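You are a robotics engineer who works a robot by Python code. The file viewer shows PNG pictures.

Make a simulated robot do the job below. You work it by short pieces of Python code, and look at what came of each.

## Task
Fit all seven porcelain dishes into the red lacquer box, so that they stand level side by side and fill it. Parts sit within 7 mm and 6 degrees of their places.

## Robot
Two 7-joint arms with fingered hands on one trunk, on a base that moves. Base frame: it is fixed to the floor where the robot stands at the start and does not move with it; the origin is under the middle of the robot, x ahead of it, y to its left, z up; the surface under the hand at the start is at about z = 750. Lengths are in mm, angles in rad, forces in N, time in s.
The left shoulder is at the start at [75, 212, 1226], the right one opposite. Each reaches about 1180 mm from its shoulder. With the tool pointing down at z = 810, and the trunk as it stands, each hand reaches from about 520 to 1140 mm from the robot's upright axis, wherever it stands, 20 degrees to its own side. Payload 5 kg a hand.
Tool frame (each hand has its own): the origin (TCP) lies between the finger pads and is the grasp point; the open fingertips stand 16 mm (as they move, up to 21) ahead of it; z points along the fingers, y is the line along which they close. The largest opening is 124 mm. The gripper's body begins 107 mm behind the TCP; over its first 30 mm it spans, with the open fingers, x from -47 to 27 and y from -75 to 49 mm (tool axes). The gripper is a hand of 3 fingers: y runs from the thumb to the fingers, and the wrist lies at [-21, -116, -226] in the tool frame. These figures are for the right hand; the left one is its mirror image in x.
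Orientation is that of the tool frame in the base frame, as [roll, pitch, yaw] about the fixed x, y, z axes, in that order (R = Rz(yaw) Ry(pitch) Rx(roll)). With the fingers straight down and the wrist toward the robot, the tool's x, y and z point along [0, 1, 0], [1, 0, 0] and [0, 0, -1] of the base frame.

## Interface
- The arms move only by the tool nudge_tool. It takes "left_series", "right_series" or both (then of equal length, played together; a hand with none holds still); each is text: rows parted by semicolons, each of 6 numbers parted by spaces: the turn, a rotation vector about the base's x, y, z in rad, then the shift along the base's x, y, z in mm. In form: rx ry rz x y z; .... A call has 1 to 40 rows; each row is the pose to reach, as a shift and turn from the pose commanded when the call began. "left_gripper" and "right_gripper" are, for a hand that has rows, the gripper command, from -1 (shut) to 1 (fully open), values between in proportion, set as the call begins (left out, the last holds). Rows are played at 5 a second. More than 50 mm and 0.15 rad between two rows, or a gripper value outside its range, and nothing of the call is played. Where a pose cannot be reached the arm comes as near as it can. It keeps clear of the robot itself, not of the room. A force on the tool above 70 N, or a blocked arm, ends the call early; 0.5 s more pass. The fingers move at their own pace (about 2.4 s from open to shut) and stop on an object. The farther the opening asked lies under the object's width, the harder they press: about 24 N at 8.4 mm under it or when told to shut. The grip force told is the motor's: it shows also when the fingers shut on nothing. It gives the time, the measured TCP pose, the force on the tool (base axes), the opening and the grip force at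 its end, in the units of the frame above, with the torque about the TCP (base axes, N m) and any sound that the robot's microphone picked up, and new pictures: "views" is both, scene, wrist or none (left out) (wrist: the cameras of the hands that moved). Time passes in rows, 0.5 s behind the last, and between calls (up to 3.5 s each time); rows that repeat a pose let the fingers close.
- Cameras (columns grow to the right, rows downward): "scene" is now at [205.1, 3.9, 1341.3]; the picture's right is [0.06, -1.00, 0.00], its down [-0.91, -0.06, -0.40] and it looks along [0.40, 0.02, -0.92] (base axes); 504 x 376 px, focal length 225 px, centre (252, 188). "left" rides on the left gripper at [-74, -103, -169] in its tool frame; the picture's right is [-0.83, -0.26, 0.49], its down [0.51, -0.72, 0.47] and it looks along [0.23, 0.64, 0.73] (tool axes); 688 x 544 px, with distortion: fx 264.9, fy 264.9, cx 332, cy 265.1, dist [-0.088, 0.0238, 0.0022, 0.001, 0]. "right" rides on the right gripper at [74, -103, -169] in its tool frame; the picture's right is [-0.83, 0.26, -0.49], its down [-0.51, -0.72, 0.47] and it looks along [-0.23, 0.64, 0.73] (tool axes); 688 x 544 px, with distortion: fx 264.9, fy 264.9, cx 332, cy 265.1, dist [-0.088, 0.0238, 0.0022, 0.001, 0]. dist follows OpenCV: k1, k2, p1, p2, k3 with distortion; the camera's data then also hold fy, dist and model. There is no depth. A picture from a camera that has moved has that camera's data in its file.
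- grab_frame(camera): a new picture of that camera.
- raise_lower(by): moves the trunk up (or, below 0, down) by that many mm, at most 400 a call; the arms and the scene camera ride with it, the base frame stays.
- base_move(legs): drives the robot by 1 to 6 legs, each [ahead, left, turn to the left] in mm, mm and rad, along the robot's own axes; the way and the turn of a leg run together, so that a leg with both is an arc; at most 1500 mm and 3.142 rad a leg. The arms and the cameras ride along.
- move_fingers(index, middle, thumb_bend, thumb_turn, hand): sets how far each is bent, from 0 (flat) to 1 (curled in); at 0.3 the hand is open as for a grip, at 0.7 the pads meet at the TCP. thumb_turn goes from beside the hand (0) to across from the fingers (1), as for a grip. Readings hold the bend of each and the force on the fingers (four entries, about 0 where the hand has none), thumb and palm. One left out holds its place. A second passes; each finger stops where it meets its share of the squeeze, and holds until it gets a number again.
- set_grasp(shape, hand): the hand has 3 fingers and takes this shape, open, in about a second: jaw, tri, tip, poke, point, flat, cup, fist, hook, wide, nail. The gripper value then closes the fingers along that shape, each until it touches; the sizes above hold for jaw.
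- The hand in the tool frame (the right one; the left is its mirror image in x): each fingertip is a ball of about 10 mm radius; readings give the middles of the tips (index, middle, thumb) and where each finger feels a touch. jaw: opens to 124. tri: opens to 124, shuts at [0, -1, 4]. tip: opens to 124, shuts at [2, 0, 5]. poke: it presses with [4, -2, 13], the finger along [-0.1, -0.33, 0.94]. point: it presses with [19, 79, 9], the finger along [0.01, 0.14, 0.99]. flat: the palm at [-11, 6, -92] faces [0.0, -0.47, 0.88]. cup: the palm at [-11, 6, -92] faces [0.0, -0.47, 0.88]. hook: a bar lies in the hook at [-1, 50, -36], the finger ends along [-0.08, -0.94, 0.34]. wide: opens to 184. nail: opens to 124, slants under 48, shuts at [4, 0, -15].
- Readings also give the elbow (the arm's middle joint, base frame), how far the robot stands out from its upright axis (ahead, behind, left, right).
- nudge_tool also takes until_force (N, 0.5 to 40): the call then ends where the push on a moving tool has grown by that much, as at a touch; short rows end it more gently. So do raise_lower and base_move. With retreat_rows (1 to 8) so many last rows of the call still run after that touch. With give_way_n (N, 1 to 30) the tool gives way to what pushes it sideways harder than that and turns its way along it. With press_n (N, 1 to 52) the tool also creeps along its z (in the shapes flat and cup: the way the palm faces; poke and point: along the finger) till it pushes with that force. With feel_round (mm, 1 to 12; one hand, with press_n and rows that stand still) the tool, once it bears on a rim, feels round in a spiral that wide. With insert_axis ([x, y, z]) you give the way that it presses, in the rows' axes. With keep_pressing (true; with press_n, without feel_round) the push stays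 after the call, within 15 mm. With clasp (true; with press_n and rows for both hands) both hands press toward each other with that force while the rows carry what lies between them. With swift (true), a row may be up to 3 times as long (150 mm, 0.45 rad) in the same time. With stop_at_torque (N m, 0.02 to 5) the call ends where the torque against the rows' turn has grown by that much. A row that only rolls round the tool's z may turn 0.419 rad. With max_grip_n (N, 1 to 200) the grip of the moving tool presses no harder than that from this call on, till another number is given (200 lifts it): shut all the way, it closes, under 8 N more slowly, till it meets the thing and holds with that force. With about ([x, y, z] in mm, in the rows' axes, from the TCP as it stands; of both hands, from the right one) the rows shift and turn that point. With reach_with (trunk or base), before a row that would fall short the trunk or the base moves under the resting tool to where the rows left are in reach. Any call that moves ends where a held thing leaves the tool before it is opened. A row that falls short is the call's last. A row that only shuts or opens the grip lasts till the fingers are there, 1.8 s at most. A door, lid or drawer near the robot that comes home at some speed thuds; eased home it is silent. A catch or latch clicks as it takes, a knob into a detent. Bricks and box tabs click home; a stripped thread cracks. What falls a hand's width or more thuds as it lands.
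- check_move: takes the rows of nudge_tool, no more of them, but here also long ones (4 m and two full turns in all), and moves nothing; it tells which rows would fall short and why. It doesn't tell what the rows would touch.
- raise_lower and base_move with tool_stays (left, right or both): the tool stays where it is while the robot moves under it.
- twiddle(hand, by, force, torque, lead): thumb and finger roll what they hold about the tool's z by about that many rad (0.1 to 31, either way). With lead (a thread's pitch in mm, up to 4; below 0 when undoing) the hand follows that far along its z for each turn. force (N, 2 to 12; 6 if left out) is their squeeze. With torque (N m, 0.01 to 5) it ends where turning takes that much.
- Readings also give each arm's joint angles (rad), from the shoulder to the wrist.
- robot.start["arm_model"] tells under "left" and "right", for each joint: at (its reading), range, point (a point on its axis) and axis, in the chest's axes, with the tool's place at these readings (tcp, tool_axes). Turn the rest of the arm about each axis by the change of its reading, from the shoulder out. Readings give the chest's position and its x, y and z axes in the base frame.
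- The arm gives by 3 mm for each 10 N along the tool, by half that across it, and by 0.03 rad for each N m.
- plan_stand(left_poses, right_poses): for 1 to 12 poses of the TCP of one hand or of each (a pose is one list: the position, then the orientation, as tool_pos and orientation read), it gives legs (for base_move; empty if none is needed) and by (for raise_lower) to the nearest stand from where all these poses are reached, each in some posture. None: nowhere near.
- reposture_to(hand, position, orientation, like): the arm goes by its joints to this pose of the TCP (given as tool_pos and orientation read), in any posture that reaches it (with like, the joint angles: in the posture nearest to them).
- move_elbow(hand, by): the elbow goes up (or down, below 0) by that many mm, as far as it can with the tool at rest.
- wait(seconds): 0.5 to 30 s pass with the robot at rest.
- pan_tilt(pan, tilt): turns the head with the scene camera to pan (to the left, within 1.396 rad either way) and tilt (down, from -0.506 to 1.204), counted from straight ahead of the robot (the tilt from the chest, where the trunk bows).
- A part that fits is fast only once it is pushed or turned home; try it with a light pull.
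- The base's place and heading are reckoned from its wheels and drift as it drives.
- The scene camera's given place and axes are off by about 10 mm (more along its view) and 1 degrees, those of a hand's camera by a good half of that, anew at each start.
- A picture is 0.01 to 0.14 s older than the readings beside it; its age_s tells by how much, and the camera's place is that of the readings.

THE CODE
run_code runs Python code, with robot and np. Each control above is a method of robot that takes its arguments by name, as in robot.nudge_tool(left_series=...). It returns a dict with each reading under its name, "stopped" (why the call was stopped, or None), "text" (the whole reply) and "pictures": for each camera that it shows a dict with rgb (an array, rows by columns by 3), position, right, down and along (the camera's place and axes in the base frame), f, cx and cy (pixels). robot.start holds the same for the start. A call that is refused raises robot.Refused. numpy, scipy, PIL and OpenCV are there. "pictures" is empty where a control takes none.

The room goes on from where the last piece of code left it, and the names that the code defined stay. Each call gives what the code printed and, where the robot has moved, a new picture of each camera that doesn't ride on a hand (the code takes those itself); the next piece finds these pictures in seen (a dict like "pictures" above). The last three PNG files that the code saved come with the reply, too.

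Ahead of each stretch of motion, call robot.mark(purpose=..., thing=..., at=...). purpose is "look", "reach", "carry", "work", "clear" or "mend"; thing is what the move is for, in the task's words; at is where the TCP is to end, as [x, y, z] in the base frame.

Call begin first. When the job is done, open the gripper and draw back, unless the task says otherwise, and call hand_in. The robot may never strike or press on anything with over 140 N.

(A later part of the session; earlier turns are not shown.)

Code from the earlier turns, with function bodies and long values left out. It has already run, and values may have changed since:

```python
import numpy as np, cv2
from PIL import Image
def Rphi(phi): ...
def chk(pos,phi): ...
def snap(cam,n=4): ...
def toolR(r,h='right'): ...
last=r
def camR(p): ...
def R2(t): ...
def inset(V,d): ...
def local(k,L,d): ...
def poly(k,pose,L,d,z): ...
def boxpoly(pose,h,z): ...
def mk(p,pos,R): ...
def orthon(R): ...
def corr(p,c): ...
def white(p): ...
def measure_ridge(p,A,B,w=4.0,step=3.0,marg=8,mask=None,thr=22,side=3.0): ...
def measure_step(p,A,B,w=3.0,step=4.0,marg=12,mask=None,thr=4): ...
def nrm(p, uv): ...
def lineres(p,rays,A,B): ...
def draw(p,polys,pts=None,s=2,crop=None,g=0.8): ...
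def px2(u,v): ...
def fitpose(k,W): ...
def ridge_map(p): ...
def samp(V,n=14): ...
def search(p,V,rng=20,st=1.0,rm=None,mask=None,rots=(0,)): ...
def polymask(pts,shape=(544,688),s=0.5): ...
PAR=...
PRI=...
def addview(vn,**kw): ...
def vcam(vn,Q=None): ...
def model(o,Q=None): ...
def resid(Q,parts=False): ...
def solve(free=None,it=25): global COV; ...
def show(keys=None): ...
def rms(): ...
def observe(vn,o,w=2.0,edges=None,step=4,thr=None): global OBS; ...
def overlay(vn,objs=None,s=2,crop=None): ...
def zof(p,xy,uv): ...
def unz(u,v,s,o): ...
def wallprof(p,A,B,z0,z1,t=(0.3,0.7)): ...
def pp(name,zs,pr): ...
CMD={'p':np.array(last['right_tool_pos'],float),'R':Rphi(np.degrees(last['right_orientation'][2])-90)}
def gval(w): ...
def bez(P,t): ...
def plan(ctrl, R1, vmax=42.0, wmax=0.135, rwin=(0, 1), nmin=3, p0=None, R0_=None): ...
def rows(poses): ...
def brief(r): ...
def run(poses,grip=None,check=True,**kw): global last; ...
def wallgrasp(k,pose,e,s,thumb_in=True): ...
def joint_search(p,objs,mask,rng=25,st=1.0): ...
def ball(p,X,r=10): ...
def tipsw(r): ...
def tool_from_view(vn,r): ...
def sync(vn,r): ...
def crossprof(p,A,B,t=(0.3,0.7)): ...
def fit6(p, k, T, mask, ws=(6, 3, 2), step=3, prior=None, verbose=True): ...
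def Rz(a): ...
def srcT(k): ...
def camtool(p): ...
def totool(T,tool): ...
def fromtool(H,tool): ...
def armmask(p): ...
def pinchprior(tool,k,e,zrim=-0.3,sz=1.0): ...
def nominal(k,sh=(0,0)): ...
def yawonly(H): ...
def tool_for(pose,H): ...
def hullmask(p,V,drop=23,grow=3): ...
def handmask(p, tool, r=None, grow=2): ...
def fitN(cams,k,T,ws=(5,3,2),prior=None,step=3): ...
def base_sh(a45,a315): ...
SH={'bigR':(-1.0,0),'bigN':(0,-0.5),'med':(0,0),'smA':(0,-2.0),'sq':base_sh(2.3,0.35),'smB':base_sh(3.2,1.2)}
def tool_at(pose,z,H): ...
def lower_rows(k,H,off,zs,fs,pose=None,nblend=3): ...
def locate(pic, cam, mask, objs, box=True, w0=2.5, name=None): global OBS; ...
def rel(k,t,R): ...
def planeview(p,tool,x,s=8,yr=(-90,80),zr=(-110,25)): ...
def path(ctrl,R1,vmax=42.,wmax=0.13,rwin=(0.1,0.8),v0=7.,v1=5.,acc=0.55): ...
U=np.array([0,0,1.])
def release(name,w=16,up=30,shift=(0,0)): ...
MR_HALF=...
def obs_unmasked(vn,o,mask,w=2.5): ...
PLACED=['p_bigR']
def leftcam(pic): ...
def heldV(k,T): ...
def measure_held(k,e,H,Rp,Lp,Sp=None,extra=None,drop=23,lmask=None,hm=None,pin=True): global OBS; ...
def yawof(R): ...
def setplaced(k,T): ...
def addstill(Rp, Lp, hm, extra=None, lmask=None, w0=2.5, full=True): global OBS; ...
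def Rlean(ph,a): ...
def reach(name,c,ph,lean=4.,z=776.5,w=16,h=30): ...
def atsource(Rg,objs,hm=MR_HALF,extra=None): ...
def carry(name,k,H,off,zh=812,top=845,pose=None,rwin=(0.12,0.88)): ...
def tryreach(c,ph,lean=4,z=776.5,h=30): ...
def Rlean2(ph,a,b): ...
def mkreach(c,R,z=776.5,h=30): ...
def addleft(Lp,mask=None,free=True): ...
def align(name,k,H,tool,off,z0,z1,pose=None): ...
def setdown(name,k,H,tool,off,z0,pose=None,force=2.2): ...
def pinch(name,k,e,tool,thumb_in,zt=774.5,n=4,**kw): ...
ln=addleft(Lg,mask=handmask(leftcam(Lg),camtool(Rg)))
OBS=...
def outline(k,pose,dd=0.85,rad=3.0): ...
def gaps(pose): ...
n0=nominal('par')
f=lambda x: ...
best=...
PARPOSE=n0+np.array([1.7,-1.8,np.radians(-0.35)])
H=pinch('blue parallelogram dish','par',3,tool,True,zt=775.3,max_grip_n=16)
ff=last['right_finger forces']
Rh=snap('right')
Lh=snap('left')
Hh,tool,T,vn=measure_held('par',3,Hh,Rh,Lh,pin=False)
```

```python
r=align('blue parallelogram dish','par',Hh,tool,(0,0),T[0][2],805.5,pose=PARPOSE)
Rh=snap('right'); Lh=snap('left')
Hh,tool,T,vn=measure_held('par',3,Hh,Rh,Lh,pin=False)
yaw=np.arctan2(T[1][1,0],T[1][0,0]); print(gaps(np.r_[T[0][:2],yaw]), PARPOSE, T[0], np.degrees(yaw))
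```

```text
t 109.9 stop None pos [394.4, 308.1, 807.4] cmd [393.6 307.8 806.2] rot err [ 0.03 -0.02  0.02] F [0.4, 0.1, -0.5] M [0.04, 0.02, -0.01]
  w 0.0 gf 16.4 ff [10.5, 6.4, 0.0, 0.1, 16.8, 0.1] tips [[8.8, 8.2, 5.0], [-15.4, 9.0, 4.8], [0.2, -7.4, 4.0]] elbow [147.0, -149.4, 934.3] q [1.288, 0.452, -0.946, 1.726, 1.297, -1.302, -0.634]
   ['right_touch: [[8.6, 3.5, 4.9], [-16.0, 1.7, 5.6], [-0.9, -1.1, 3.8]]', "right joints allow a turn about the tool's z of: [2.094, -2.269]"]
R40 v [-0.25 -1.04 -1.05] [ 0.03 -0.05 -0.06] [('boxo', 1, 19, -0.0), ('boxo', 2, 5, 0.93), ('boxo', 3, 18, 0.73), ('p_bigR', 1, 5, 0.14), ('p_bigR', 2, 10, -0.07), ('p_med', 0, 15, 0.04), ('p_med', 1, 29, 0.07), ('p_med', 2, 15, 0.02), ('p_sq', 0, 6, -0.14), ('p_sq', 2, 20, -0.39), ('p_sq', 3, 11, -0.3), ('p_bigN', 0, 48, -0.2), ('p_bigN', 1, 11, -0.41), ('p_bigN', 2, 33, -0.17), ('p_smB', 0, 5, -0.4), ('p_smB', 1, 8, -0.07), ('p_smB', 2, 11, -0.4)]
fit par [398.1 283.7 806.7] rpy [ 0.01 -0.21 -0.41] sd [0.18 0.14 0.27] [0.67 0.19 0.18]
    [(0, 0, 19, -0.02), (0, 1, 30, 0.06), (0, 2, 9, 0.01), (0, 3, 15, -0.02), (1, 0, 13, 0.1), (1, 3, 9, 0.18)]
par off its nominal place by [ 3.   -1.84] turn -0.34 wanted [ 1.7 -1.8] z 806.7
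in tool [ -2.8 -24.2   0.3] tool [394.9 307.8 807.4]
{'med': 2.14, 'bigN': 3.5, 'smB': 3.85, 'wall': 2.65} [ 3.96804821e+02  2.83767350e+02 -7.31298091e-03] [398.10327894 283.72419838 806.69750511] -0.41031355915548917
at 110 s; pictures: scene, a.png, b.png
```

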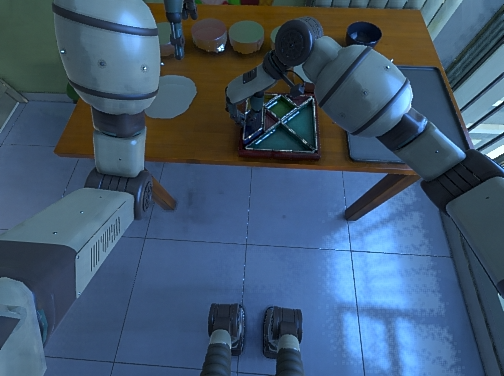

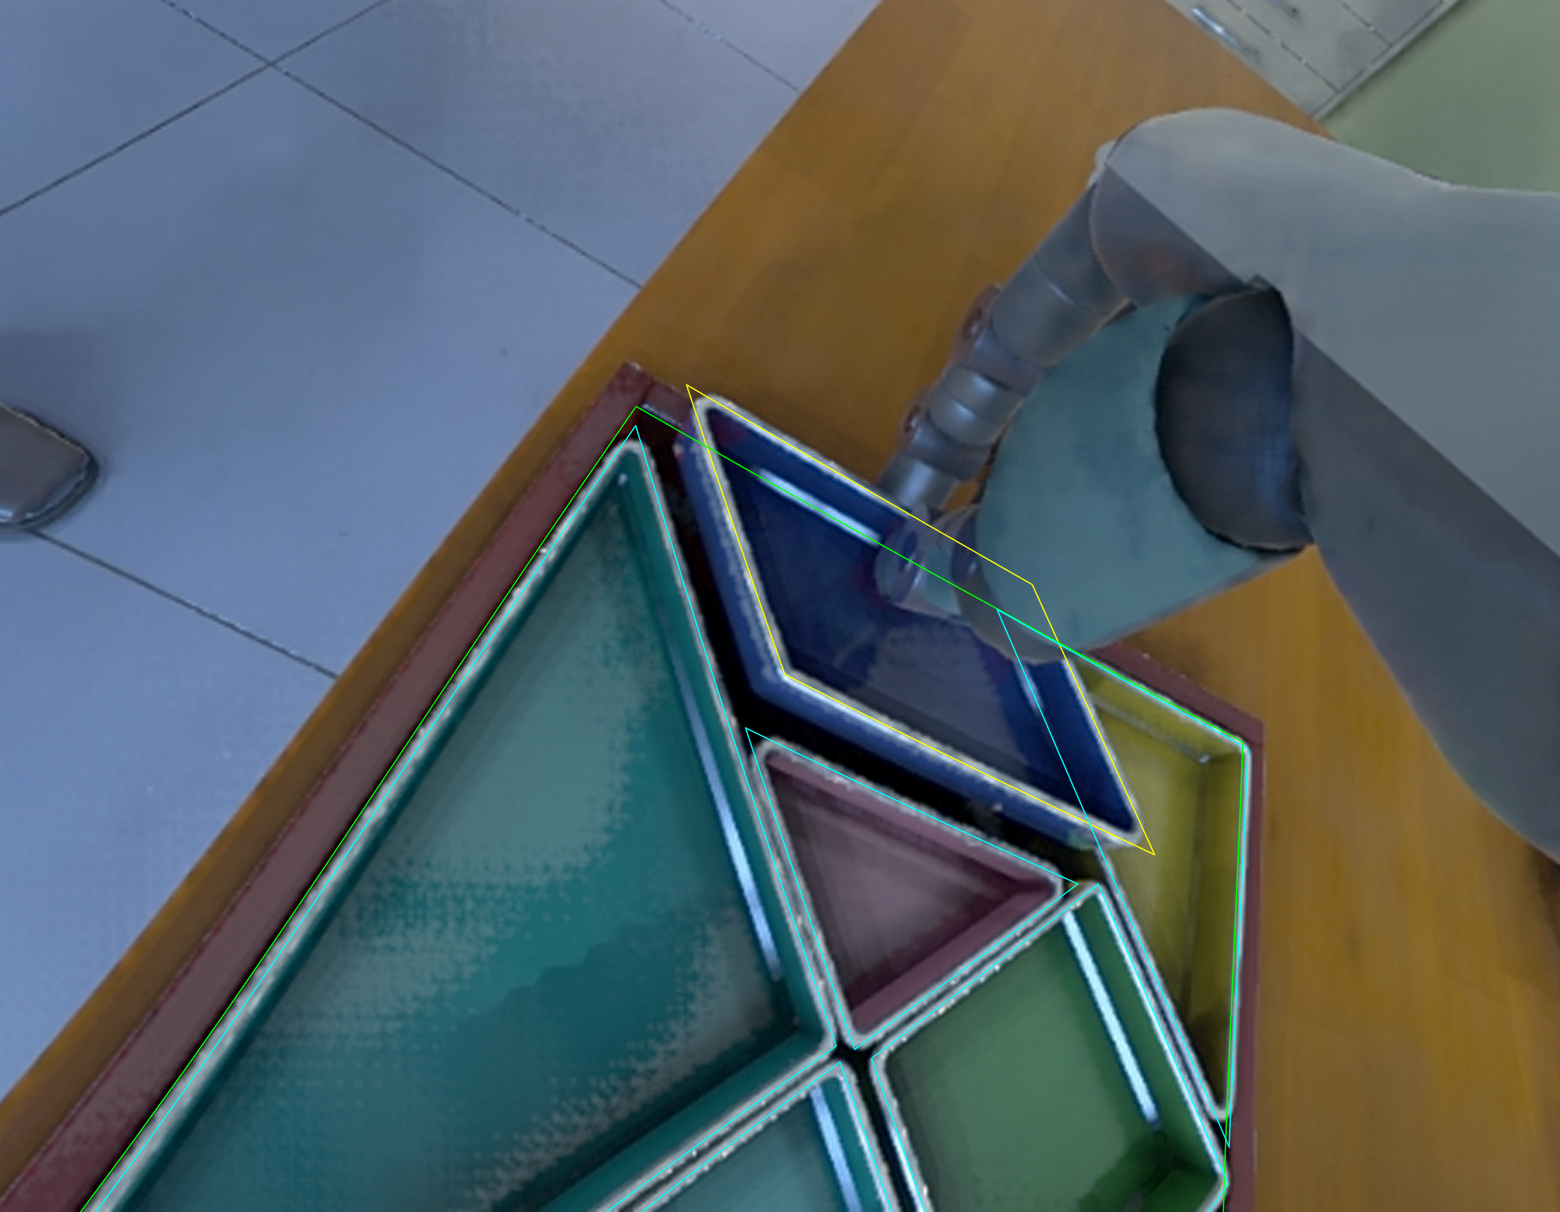

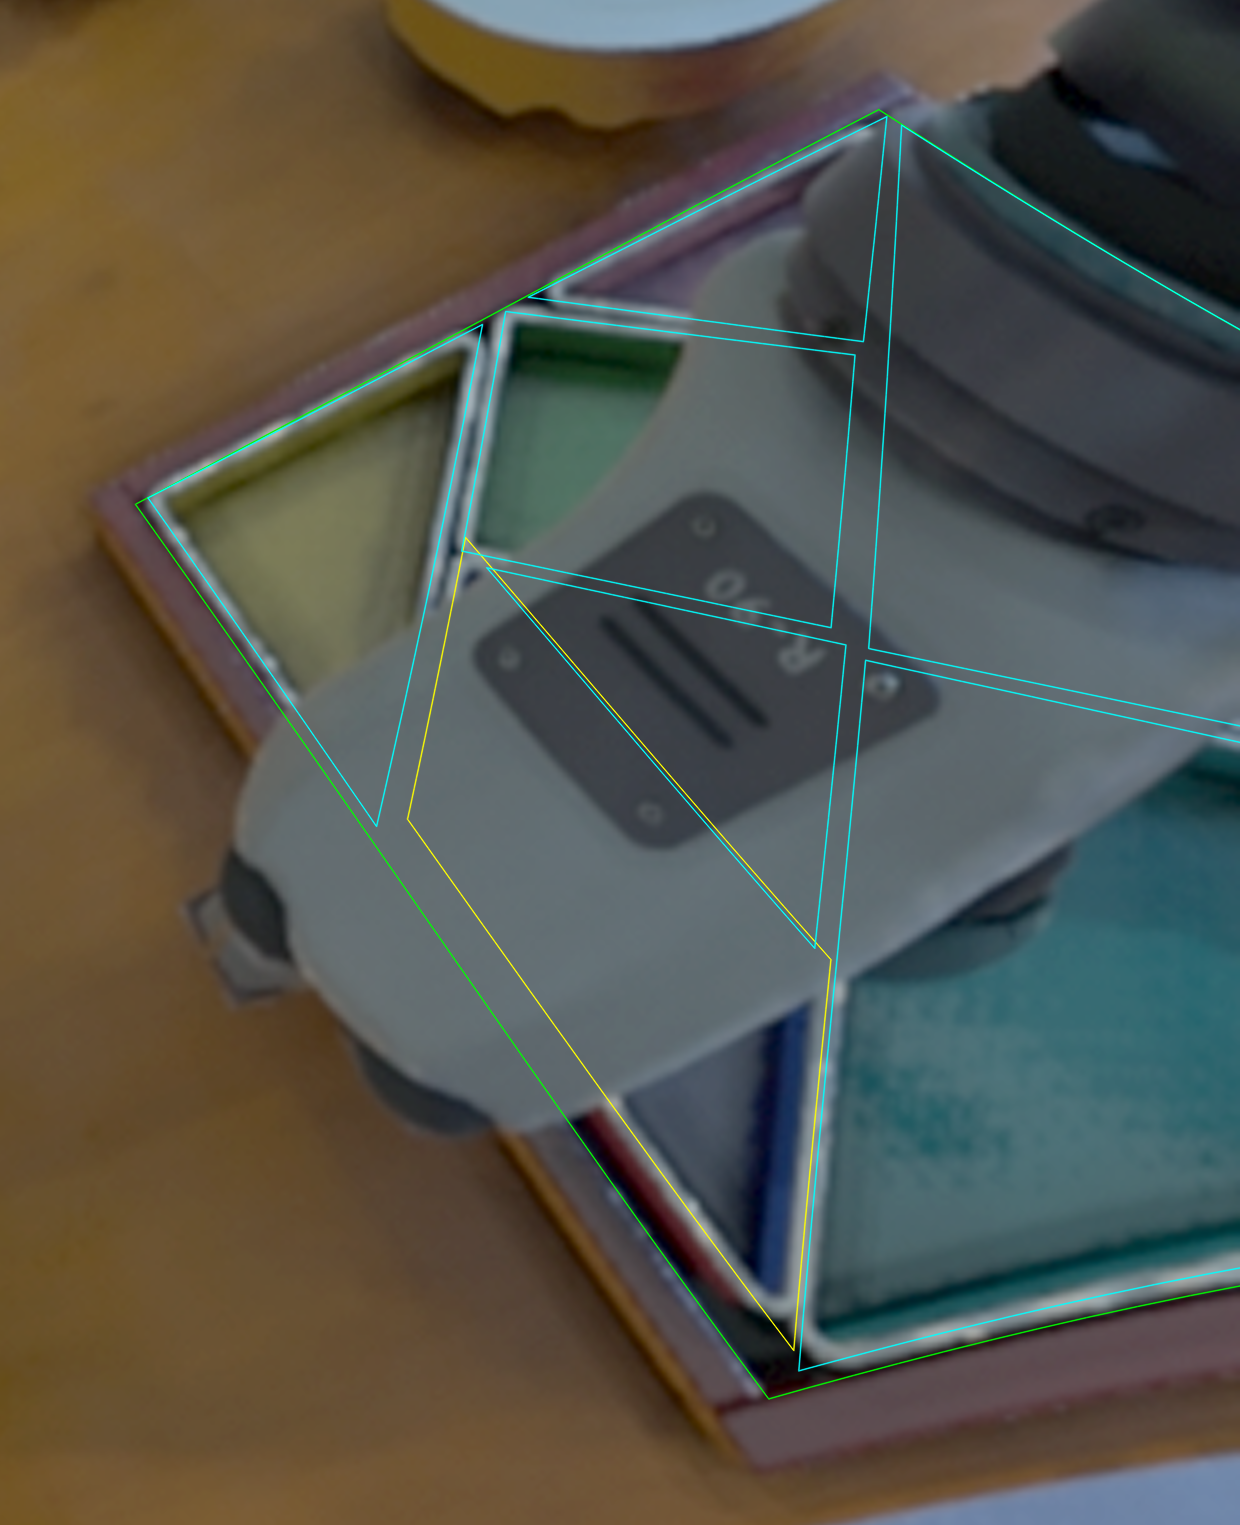

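```python
CMD['p'],CMD['R']=tool
pose=PARPOSE+np.array([0.3,0,0])
ps=lower_rows('par',Hh,(0,0),[805,802,798.5,795.5,793,791,789.5,788],[1]*8,pose,nblend=2)
print([p[0].round(1) for p in ps])
robot.mark(purpose='carry',thing='blue parallelogram dish',at=[float(v) for v in ps[-3][0]])
r=run(ps,until_force=2.0)
Rh=snap('right'); Lh=snap('left')
Hh,tool,T,vn=measure_held('par',3,Hh,Rh,Lh,pin=False,drop=12)
yaw=np.arctan2(T[1][1,0],T[1][0,0]); print(gaps(np.r_[T[0][:2],yaw]), PARPOSE, T[0], np.degrees(yaw))
```

```text
[array([394.4, 307.9, 805.7]), array([393.9, 307.9, 802.7]), array([393.9, 307.9, 799.2]), array([393.9, 307.9, 796.2]), array([393.9, 307.9, 793.7]), array([393.9, 307.9, 791.7]), array([393.9, 307.9, 790.2]), array([393.9, 307.9, 788.7])]
t 111.5 stop stopped in row 6 (right hand): the force on the tool changed by as much as was asked; the commanded pose now lies on the row's line, as far along as the tool got pos [393.6, 307.0, 795.0] cmd [393.6 307.  795. ] rot err [0. 0. 0.] F [1.3, 0.0, 0.0] M [0.04, -0.02, 0.05]
  w 0.0 gf 16.2 ff [11.3, 7.1, 0.0, 0.0, 17.5, 0.0] tips [[8.8, 8.2, 5.0], [-15.4, 9.0, 4.8], [0.2, -7.4, 4.0]] elbow [142.2, -149.8, 931.1] q [1.274, 0.452, -0.951, 1.717, 1.288, -1.29, -0.646]
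   ['right_touch: [[9.8, 3.1, 4.4], [-15.2, 2.8, 5.3], [0.5, -0.6, 4.2]]', "right joints allow a turn about the tool's z of: [2.094, -2.269]", "stopped in row 6 (right hand): the force on the tool changed by as much as was asked; the commanded pose now lies on the row's line, as far along as the tool got"]
R41 v [1.14 0.01 0.2 ] [-0.02  0.03 -0.04] [('boxo', 1, 13, 0.22), ('boxo', 2, 5, 0.98), ('boxo', 3, 13, 0.77), ('p_bigR', 1, 4, 0.08), ('p_bigR', 2, 7, -0.06), ('p_med', 0, 17, 0.02), ('p_med', 1, 29, 0.02), ('p_med', 2, 17, 0.17), ('p_sq', 0, 5, 0.04), ('p_sq', 2, 20, -0.25), ('p_sq', 3, 11, -0.19), ('p_bigN', 0, 47, -0.09), ('p_bigN', 1, 9, -0.49), ('p_bigN', 2, 36, -0.38), ('p_smB', 0, 7, -0.48), ('p_smB', 1, 11, 0.0), ('p_smB', 2, 18, -0.4)]
fit par [396.8 284.2 794.1] rpy [ 0.81 -0.46 -0.41] sd [0.17 0.13 0.25] [0.62 0.2  0.18]
    [(0, 0, 19, 0.04), (0, 1, 30, -0.02), (0, 2, 9, -0.07), (0, 3, 15, -0.01), (1, 0, 12, -0.04), (1, 3, 9, -0.04)]
par off its nominal place by [ 1.68 -1.41] turn -0.34 wanted [ 1.7 -1.8] z 794.1
in tool [ -2.9 -24.    0.9] tool [393.4 308.  795.4]
{'med': 2.79, 'bigN': 2.87, 'smB': 4.27, 'wall': 2.22} [ 3.96804821e+02  2.83767350e+02 -7.31298091e-03] [396.78200728 284.15583324 794.12748345] -0.4108840429796247
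at 112 s; pictures: scene, a.png, b.png
```

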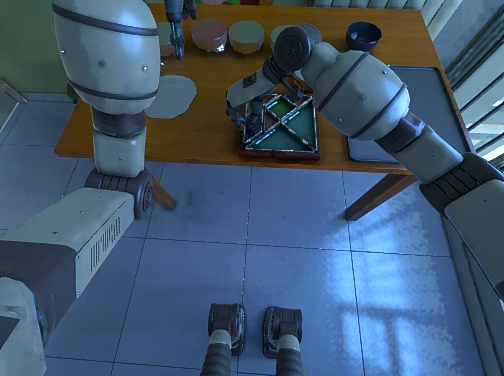

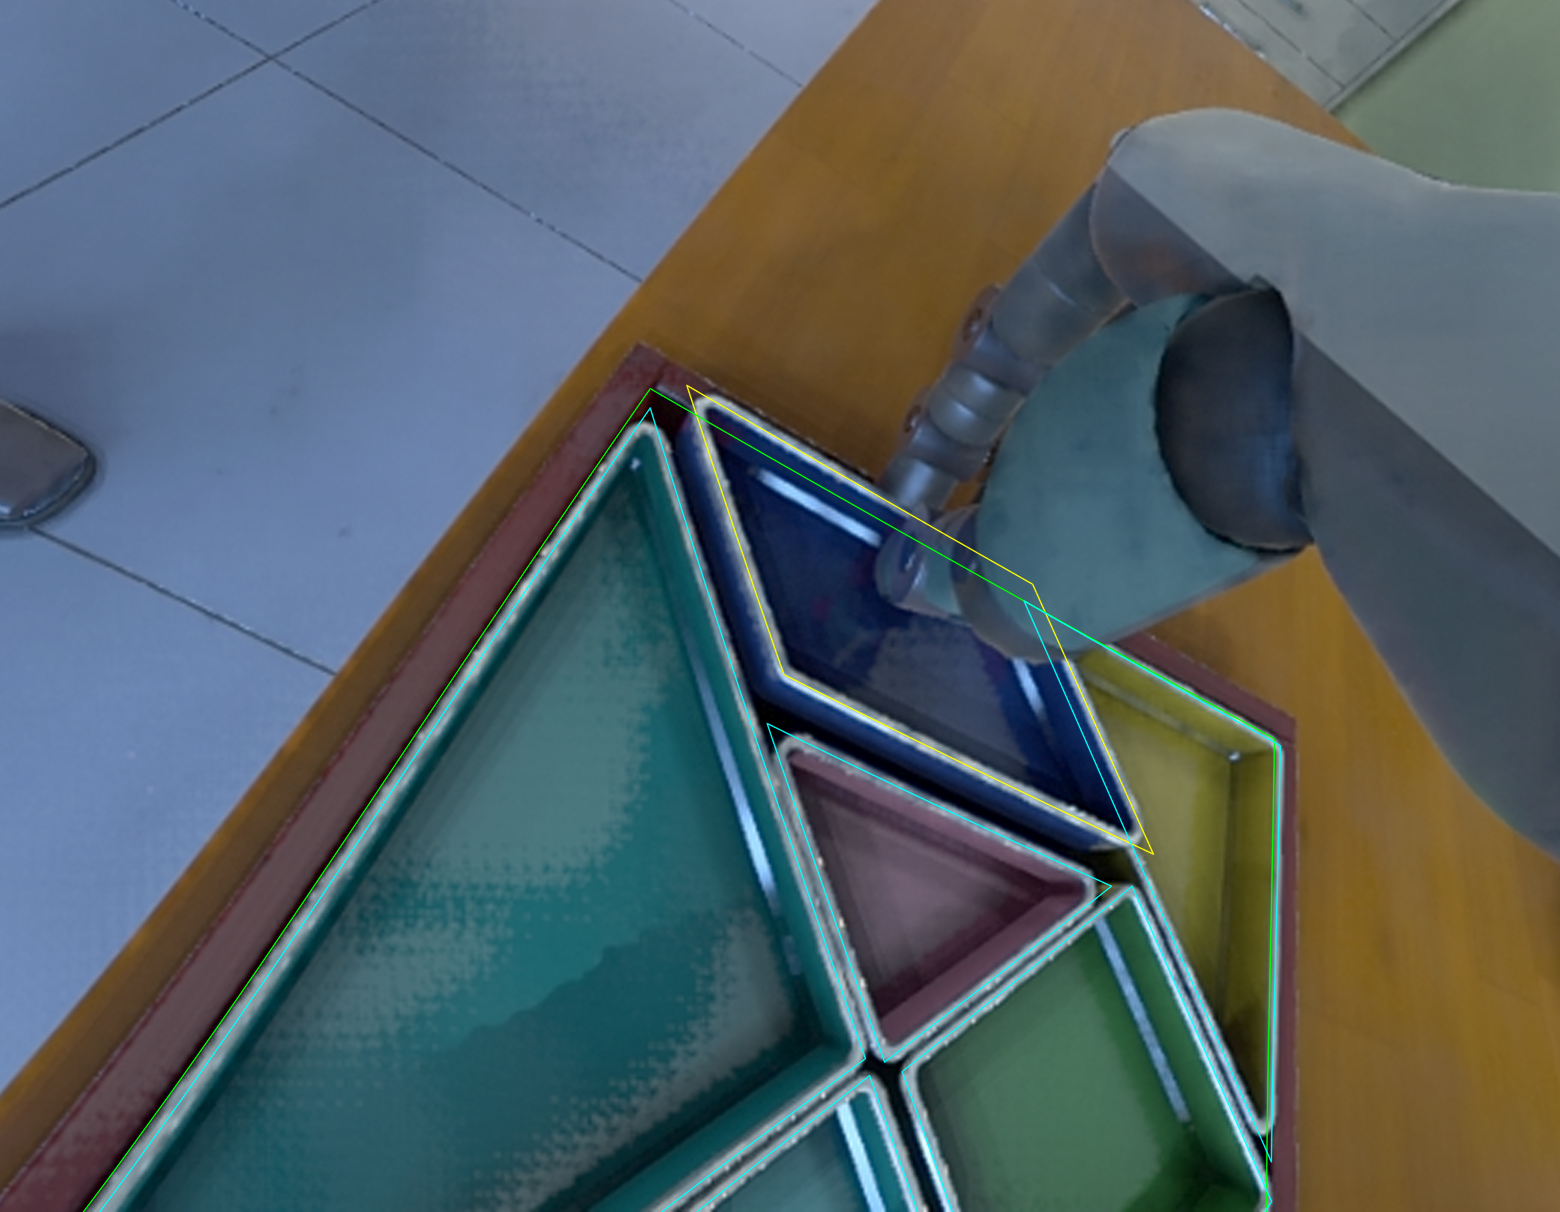

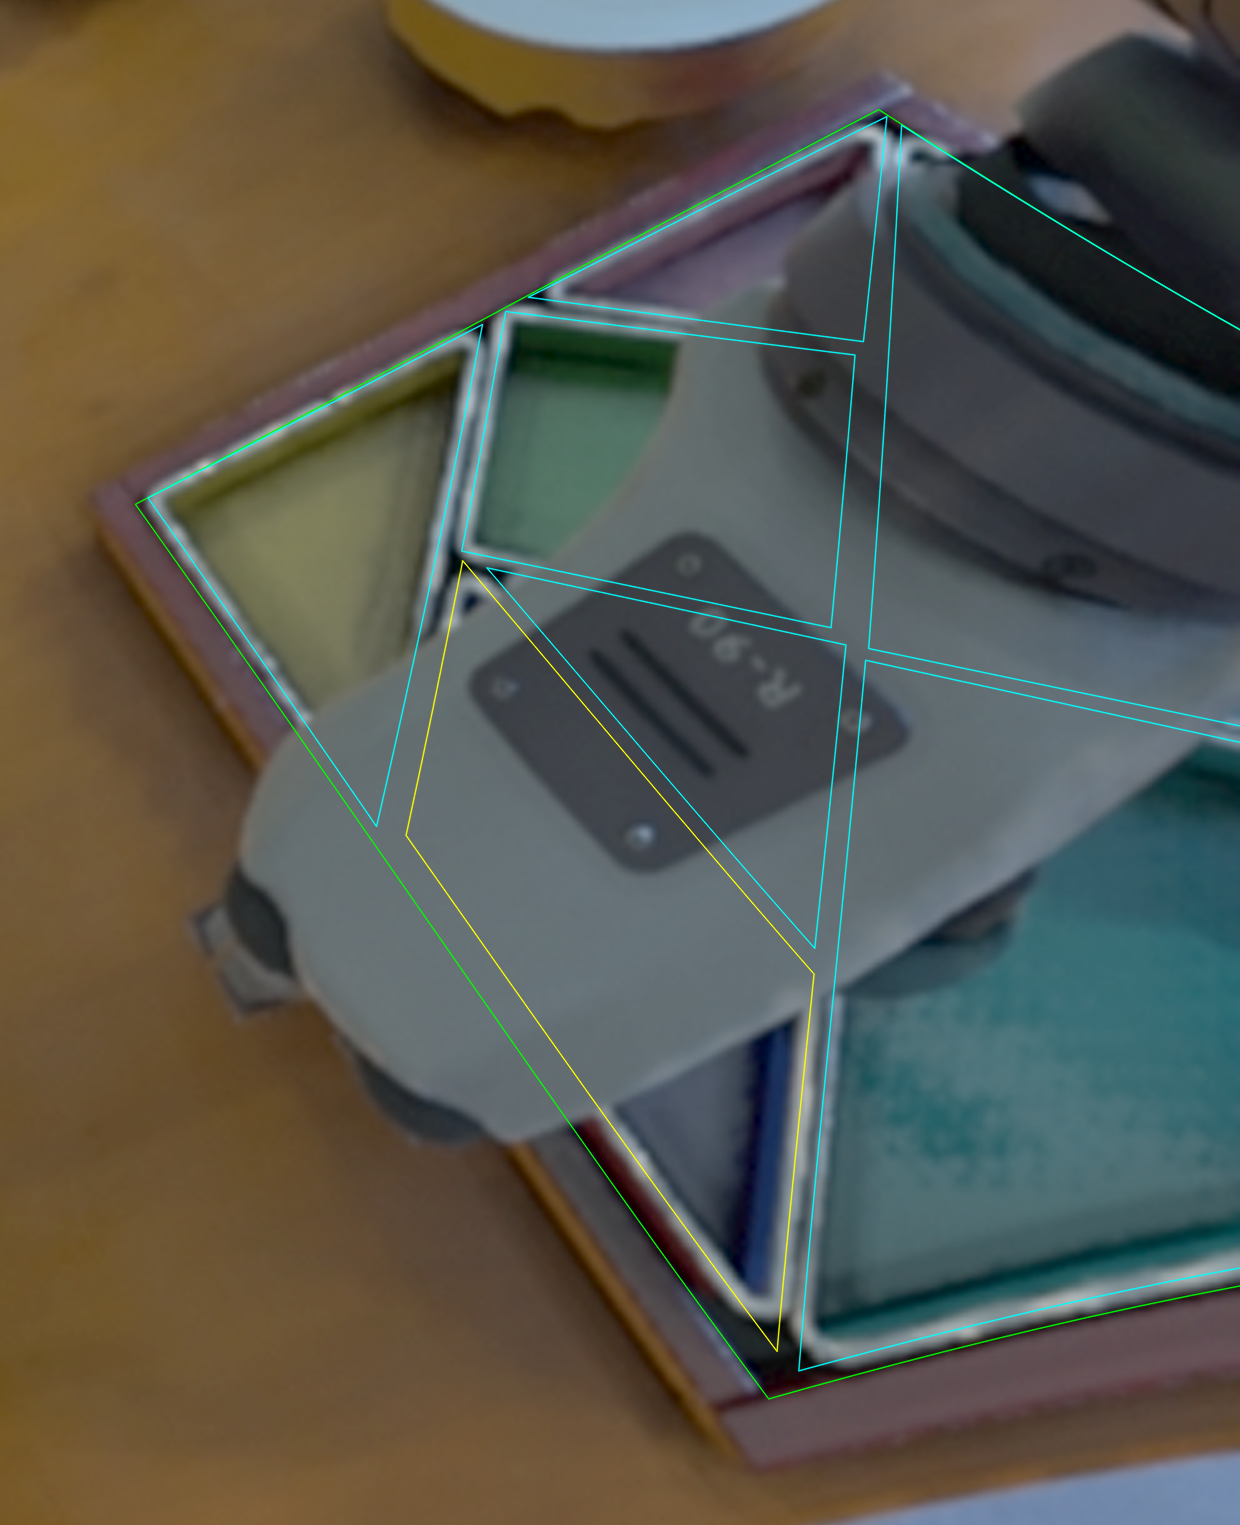

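```python
p0=CMD['p'].copy(); R_=CMD['R'].copy()
robot.mark(purpose='clear',thing='blue parallelogram dish',at=[float(v) for v in p0+U*35])
r=run([(p0+U*z,R_) for z in (0.3,0.8,3,11,23,35)],grip=13,check=False)
print([l for l in r['text'].split('\n') if 'sound' in l.lower() or 'heard' in l.lower()])
Rp=snap('right'); Lp=snap('left')
p=corr(Rp,PAR['c_right']); pl=leftcam(Lp)
T0=(np.r_[PARPOSE[:2],781.0],Rz(PARPOSE[2]))
V=heldV('par',T0)
pl_=[(V,(255,255,0)),(model('boxi'),(0,255,0))]+[(model(o),(0,255,255)) for o in PLACED]
Image.fromarray(draw(p,pl_,None,3,(20,140,540,544),0.7)).save('a.png')
Image.fromarray(draw(pl,pl_,None,5,(440,195,688,500),0.6)).save('b.png')
```

```text
t 114.0 stop None pos [392.2, 306.4, 828.9] cmd [393.6 307.  830. ] rot err [0.05 0.4  0.06] F [-0.8, 0.4, -0.1] M [0.01, 0.01, 0.01]
  w 14.6 gf 0.0 ff [0.0, 0.0, 0.0, 0.0, 0.0, 0.0] tips [[8.8, 15.0, 4.8], [-16.3, 17.5, 5.2], [-0.2, -16.9, 3.1]] elbow [151.6, -146.2, 943.3] q [1.309, 0.452, -0.934, 1.745, 1.312, -1.333, -0.604]
   ["right joints allow a turn about the tool's z of: [1.92, -2.269]"]
[]
at 114 s; pictures: scene, a.png, b.png
```

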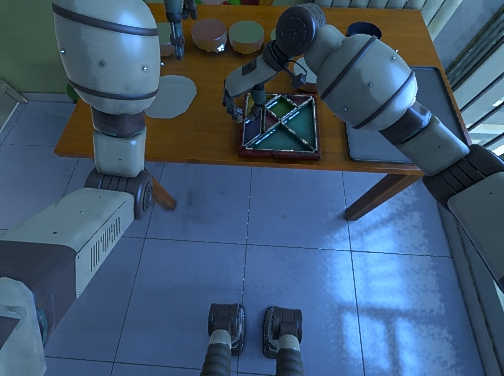

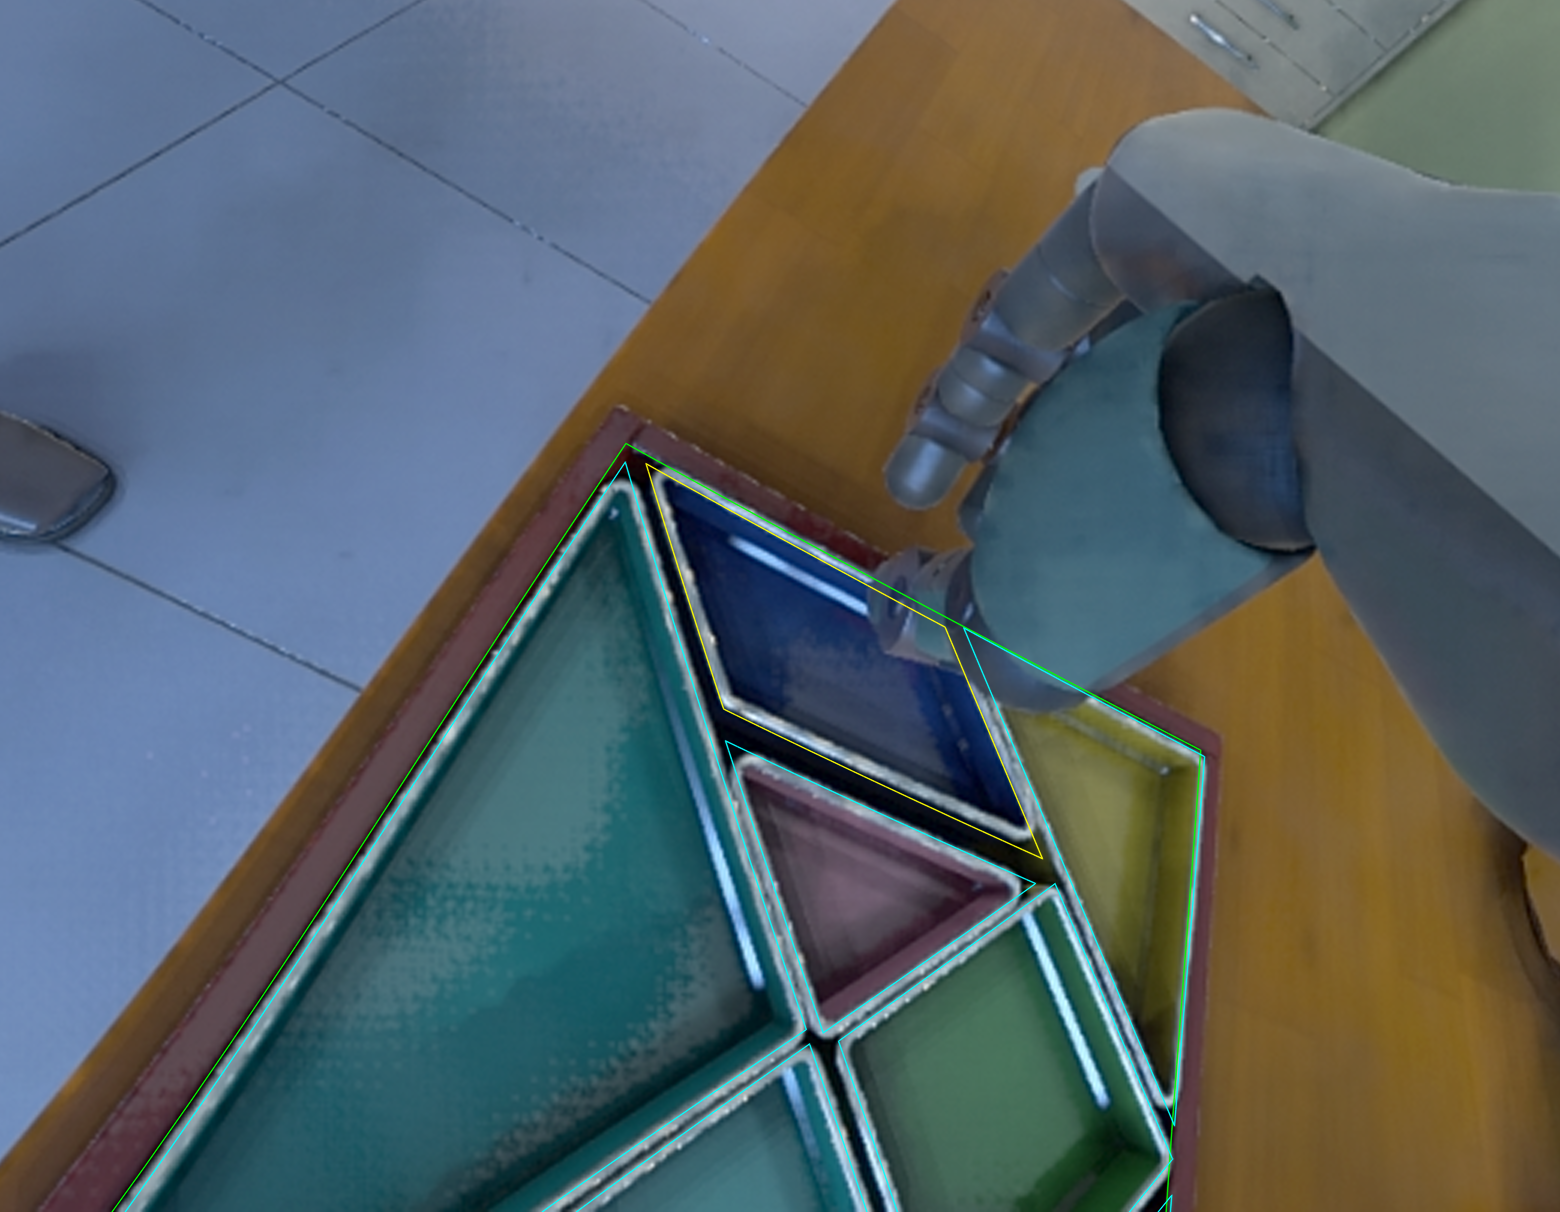

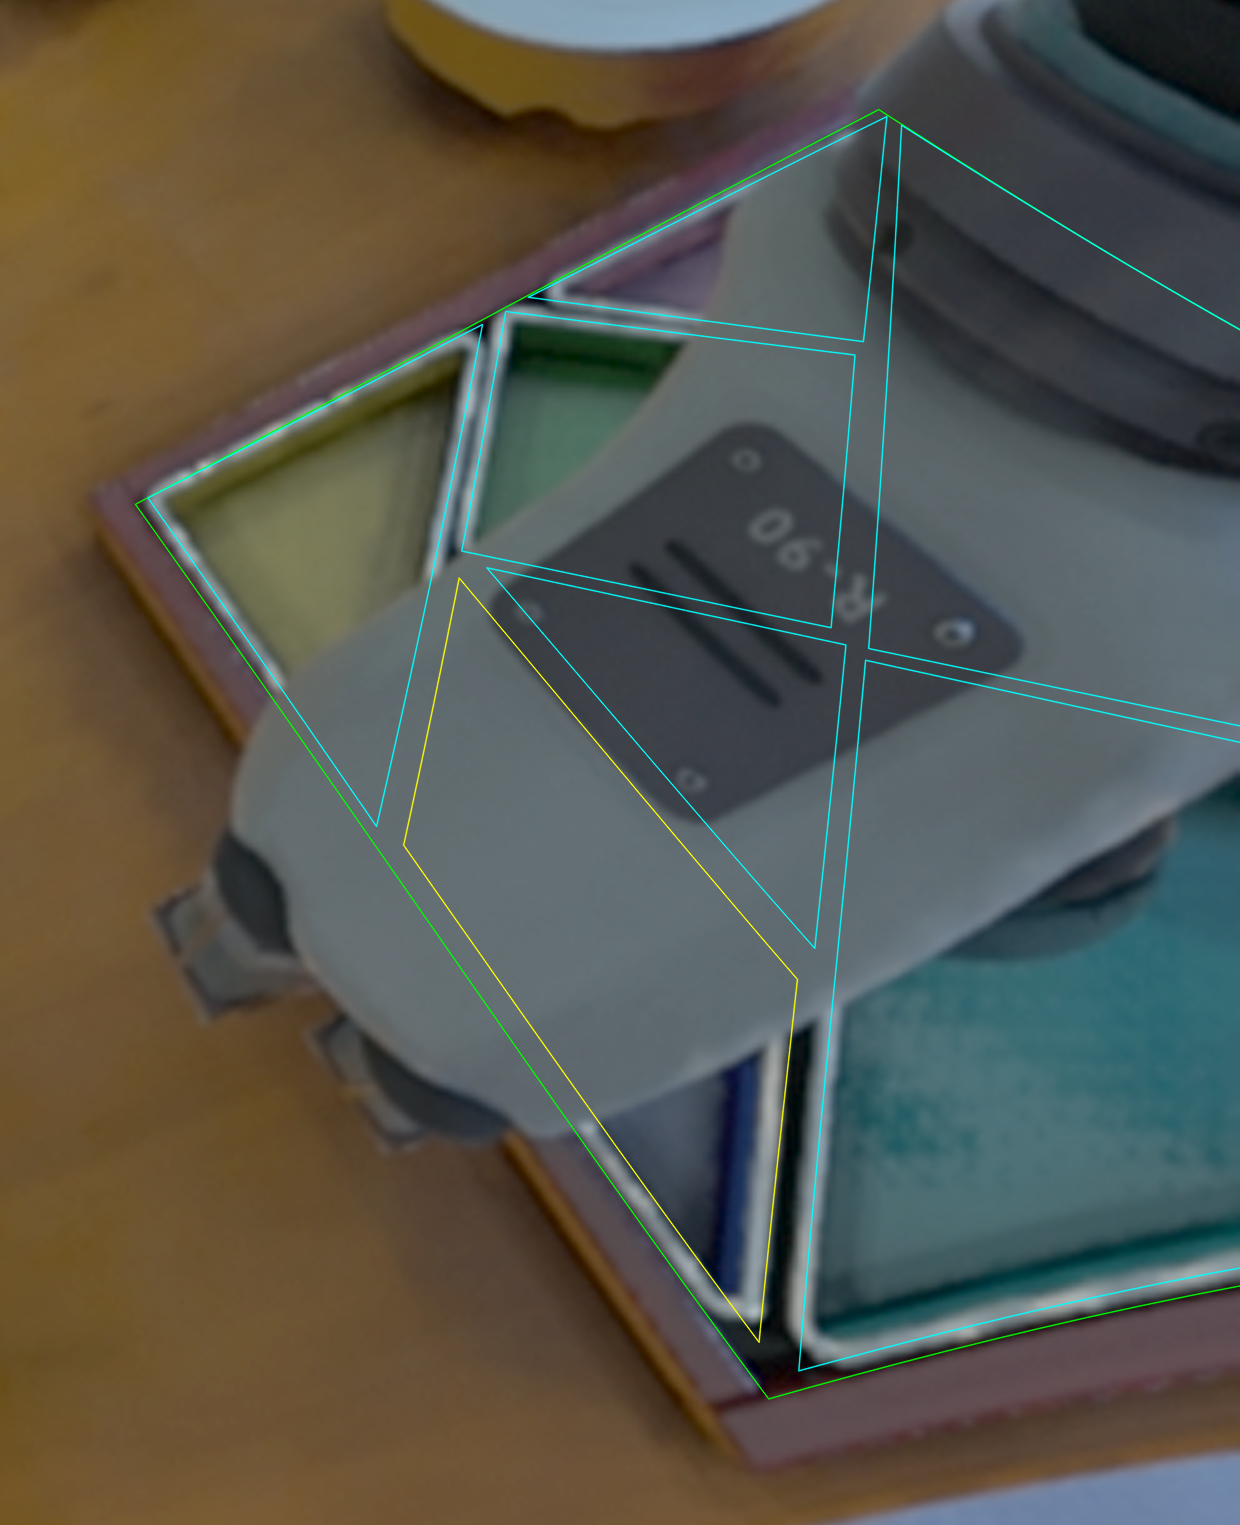

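```python
tool=camtool(Rp)
H0=totool(T0,tool)
Hx,toolx,Tx,vn=measure_held('par',3,H0,Rp,Lp,pin=False,drop=0,hm=MR_HALF)
```

```text
R42 v [ 0.13 -1.11 -0.44] [ 0.09 -0.02 -0.09] [('boxo', 1, 19, 0.11), ('boxo', 2, 10, 0.38), ('boxo', 3, 17, 0.56), ('p_bigR', 1, 7, 0.04), ('p_bigR', 2, 10, -0.26), ('p_med', 0, 20, -0.03), ('p_med', 1, 29, 0.04), ('p_med', 2, 11, -0.09), ('p_sq', 0, 8, -0.22), ('p_sq', 2, 20, -0.32), ('p_sq', 3, 8, -0.32), ('p_bigN', 0, 49, -0.1), ('p_bigN', 1, 13, -0.47), ('p_bigN', 2, 28, 0.07), ('p_smB', 1, 4, -0.13), ('p_smB', 2, 18, -0.23)]
fit par [396.6 287.1 781.8] rpy [-0.47 -0.7   0.35] sd [0.18 0.15 0.38] [0.77 0.32 0.2 ]
    [(0, 0, 19, 0.08), (0, 1, 30, -0.03), (0, 2, 8, -0.45), (0, 3, 22, 0.01), (1, 0, 10, -0.04), (1, 3, 8, -0.1)]
par off its nominal place by [1.5  1.53] turn 0.42 wanted [ 1.7 -1.8] z 781.8
in tool [ -3.6 -21.7  48.5] tool [393.  308.  830.7]
at 114 s; pictures: a.png, b.png
```

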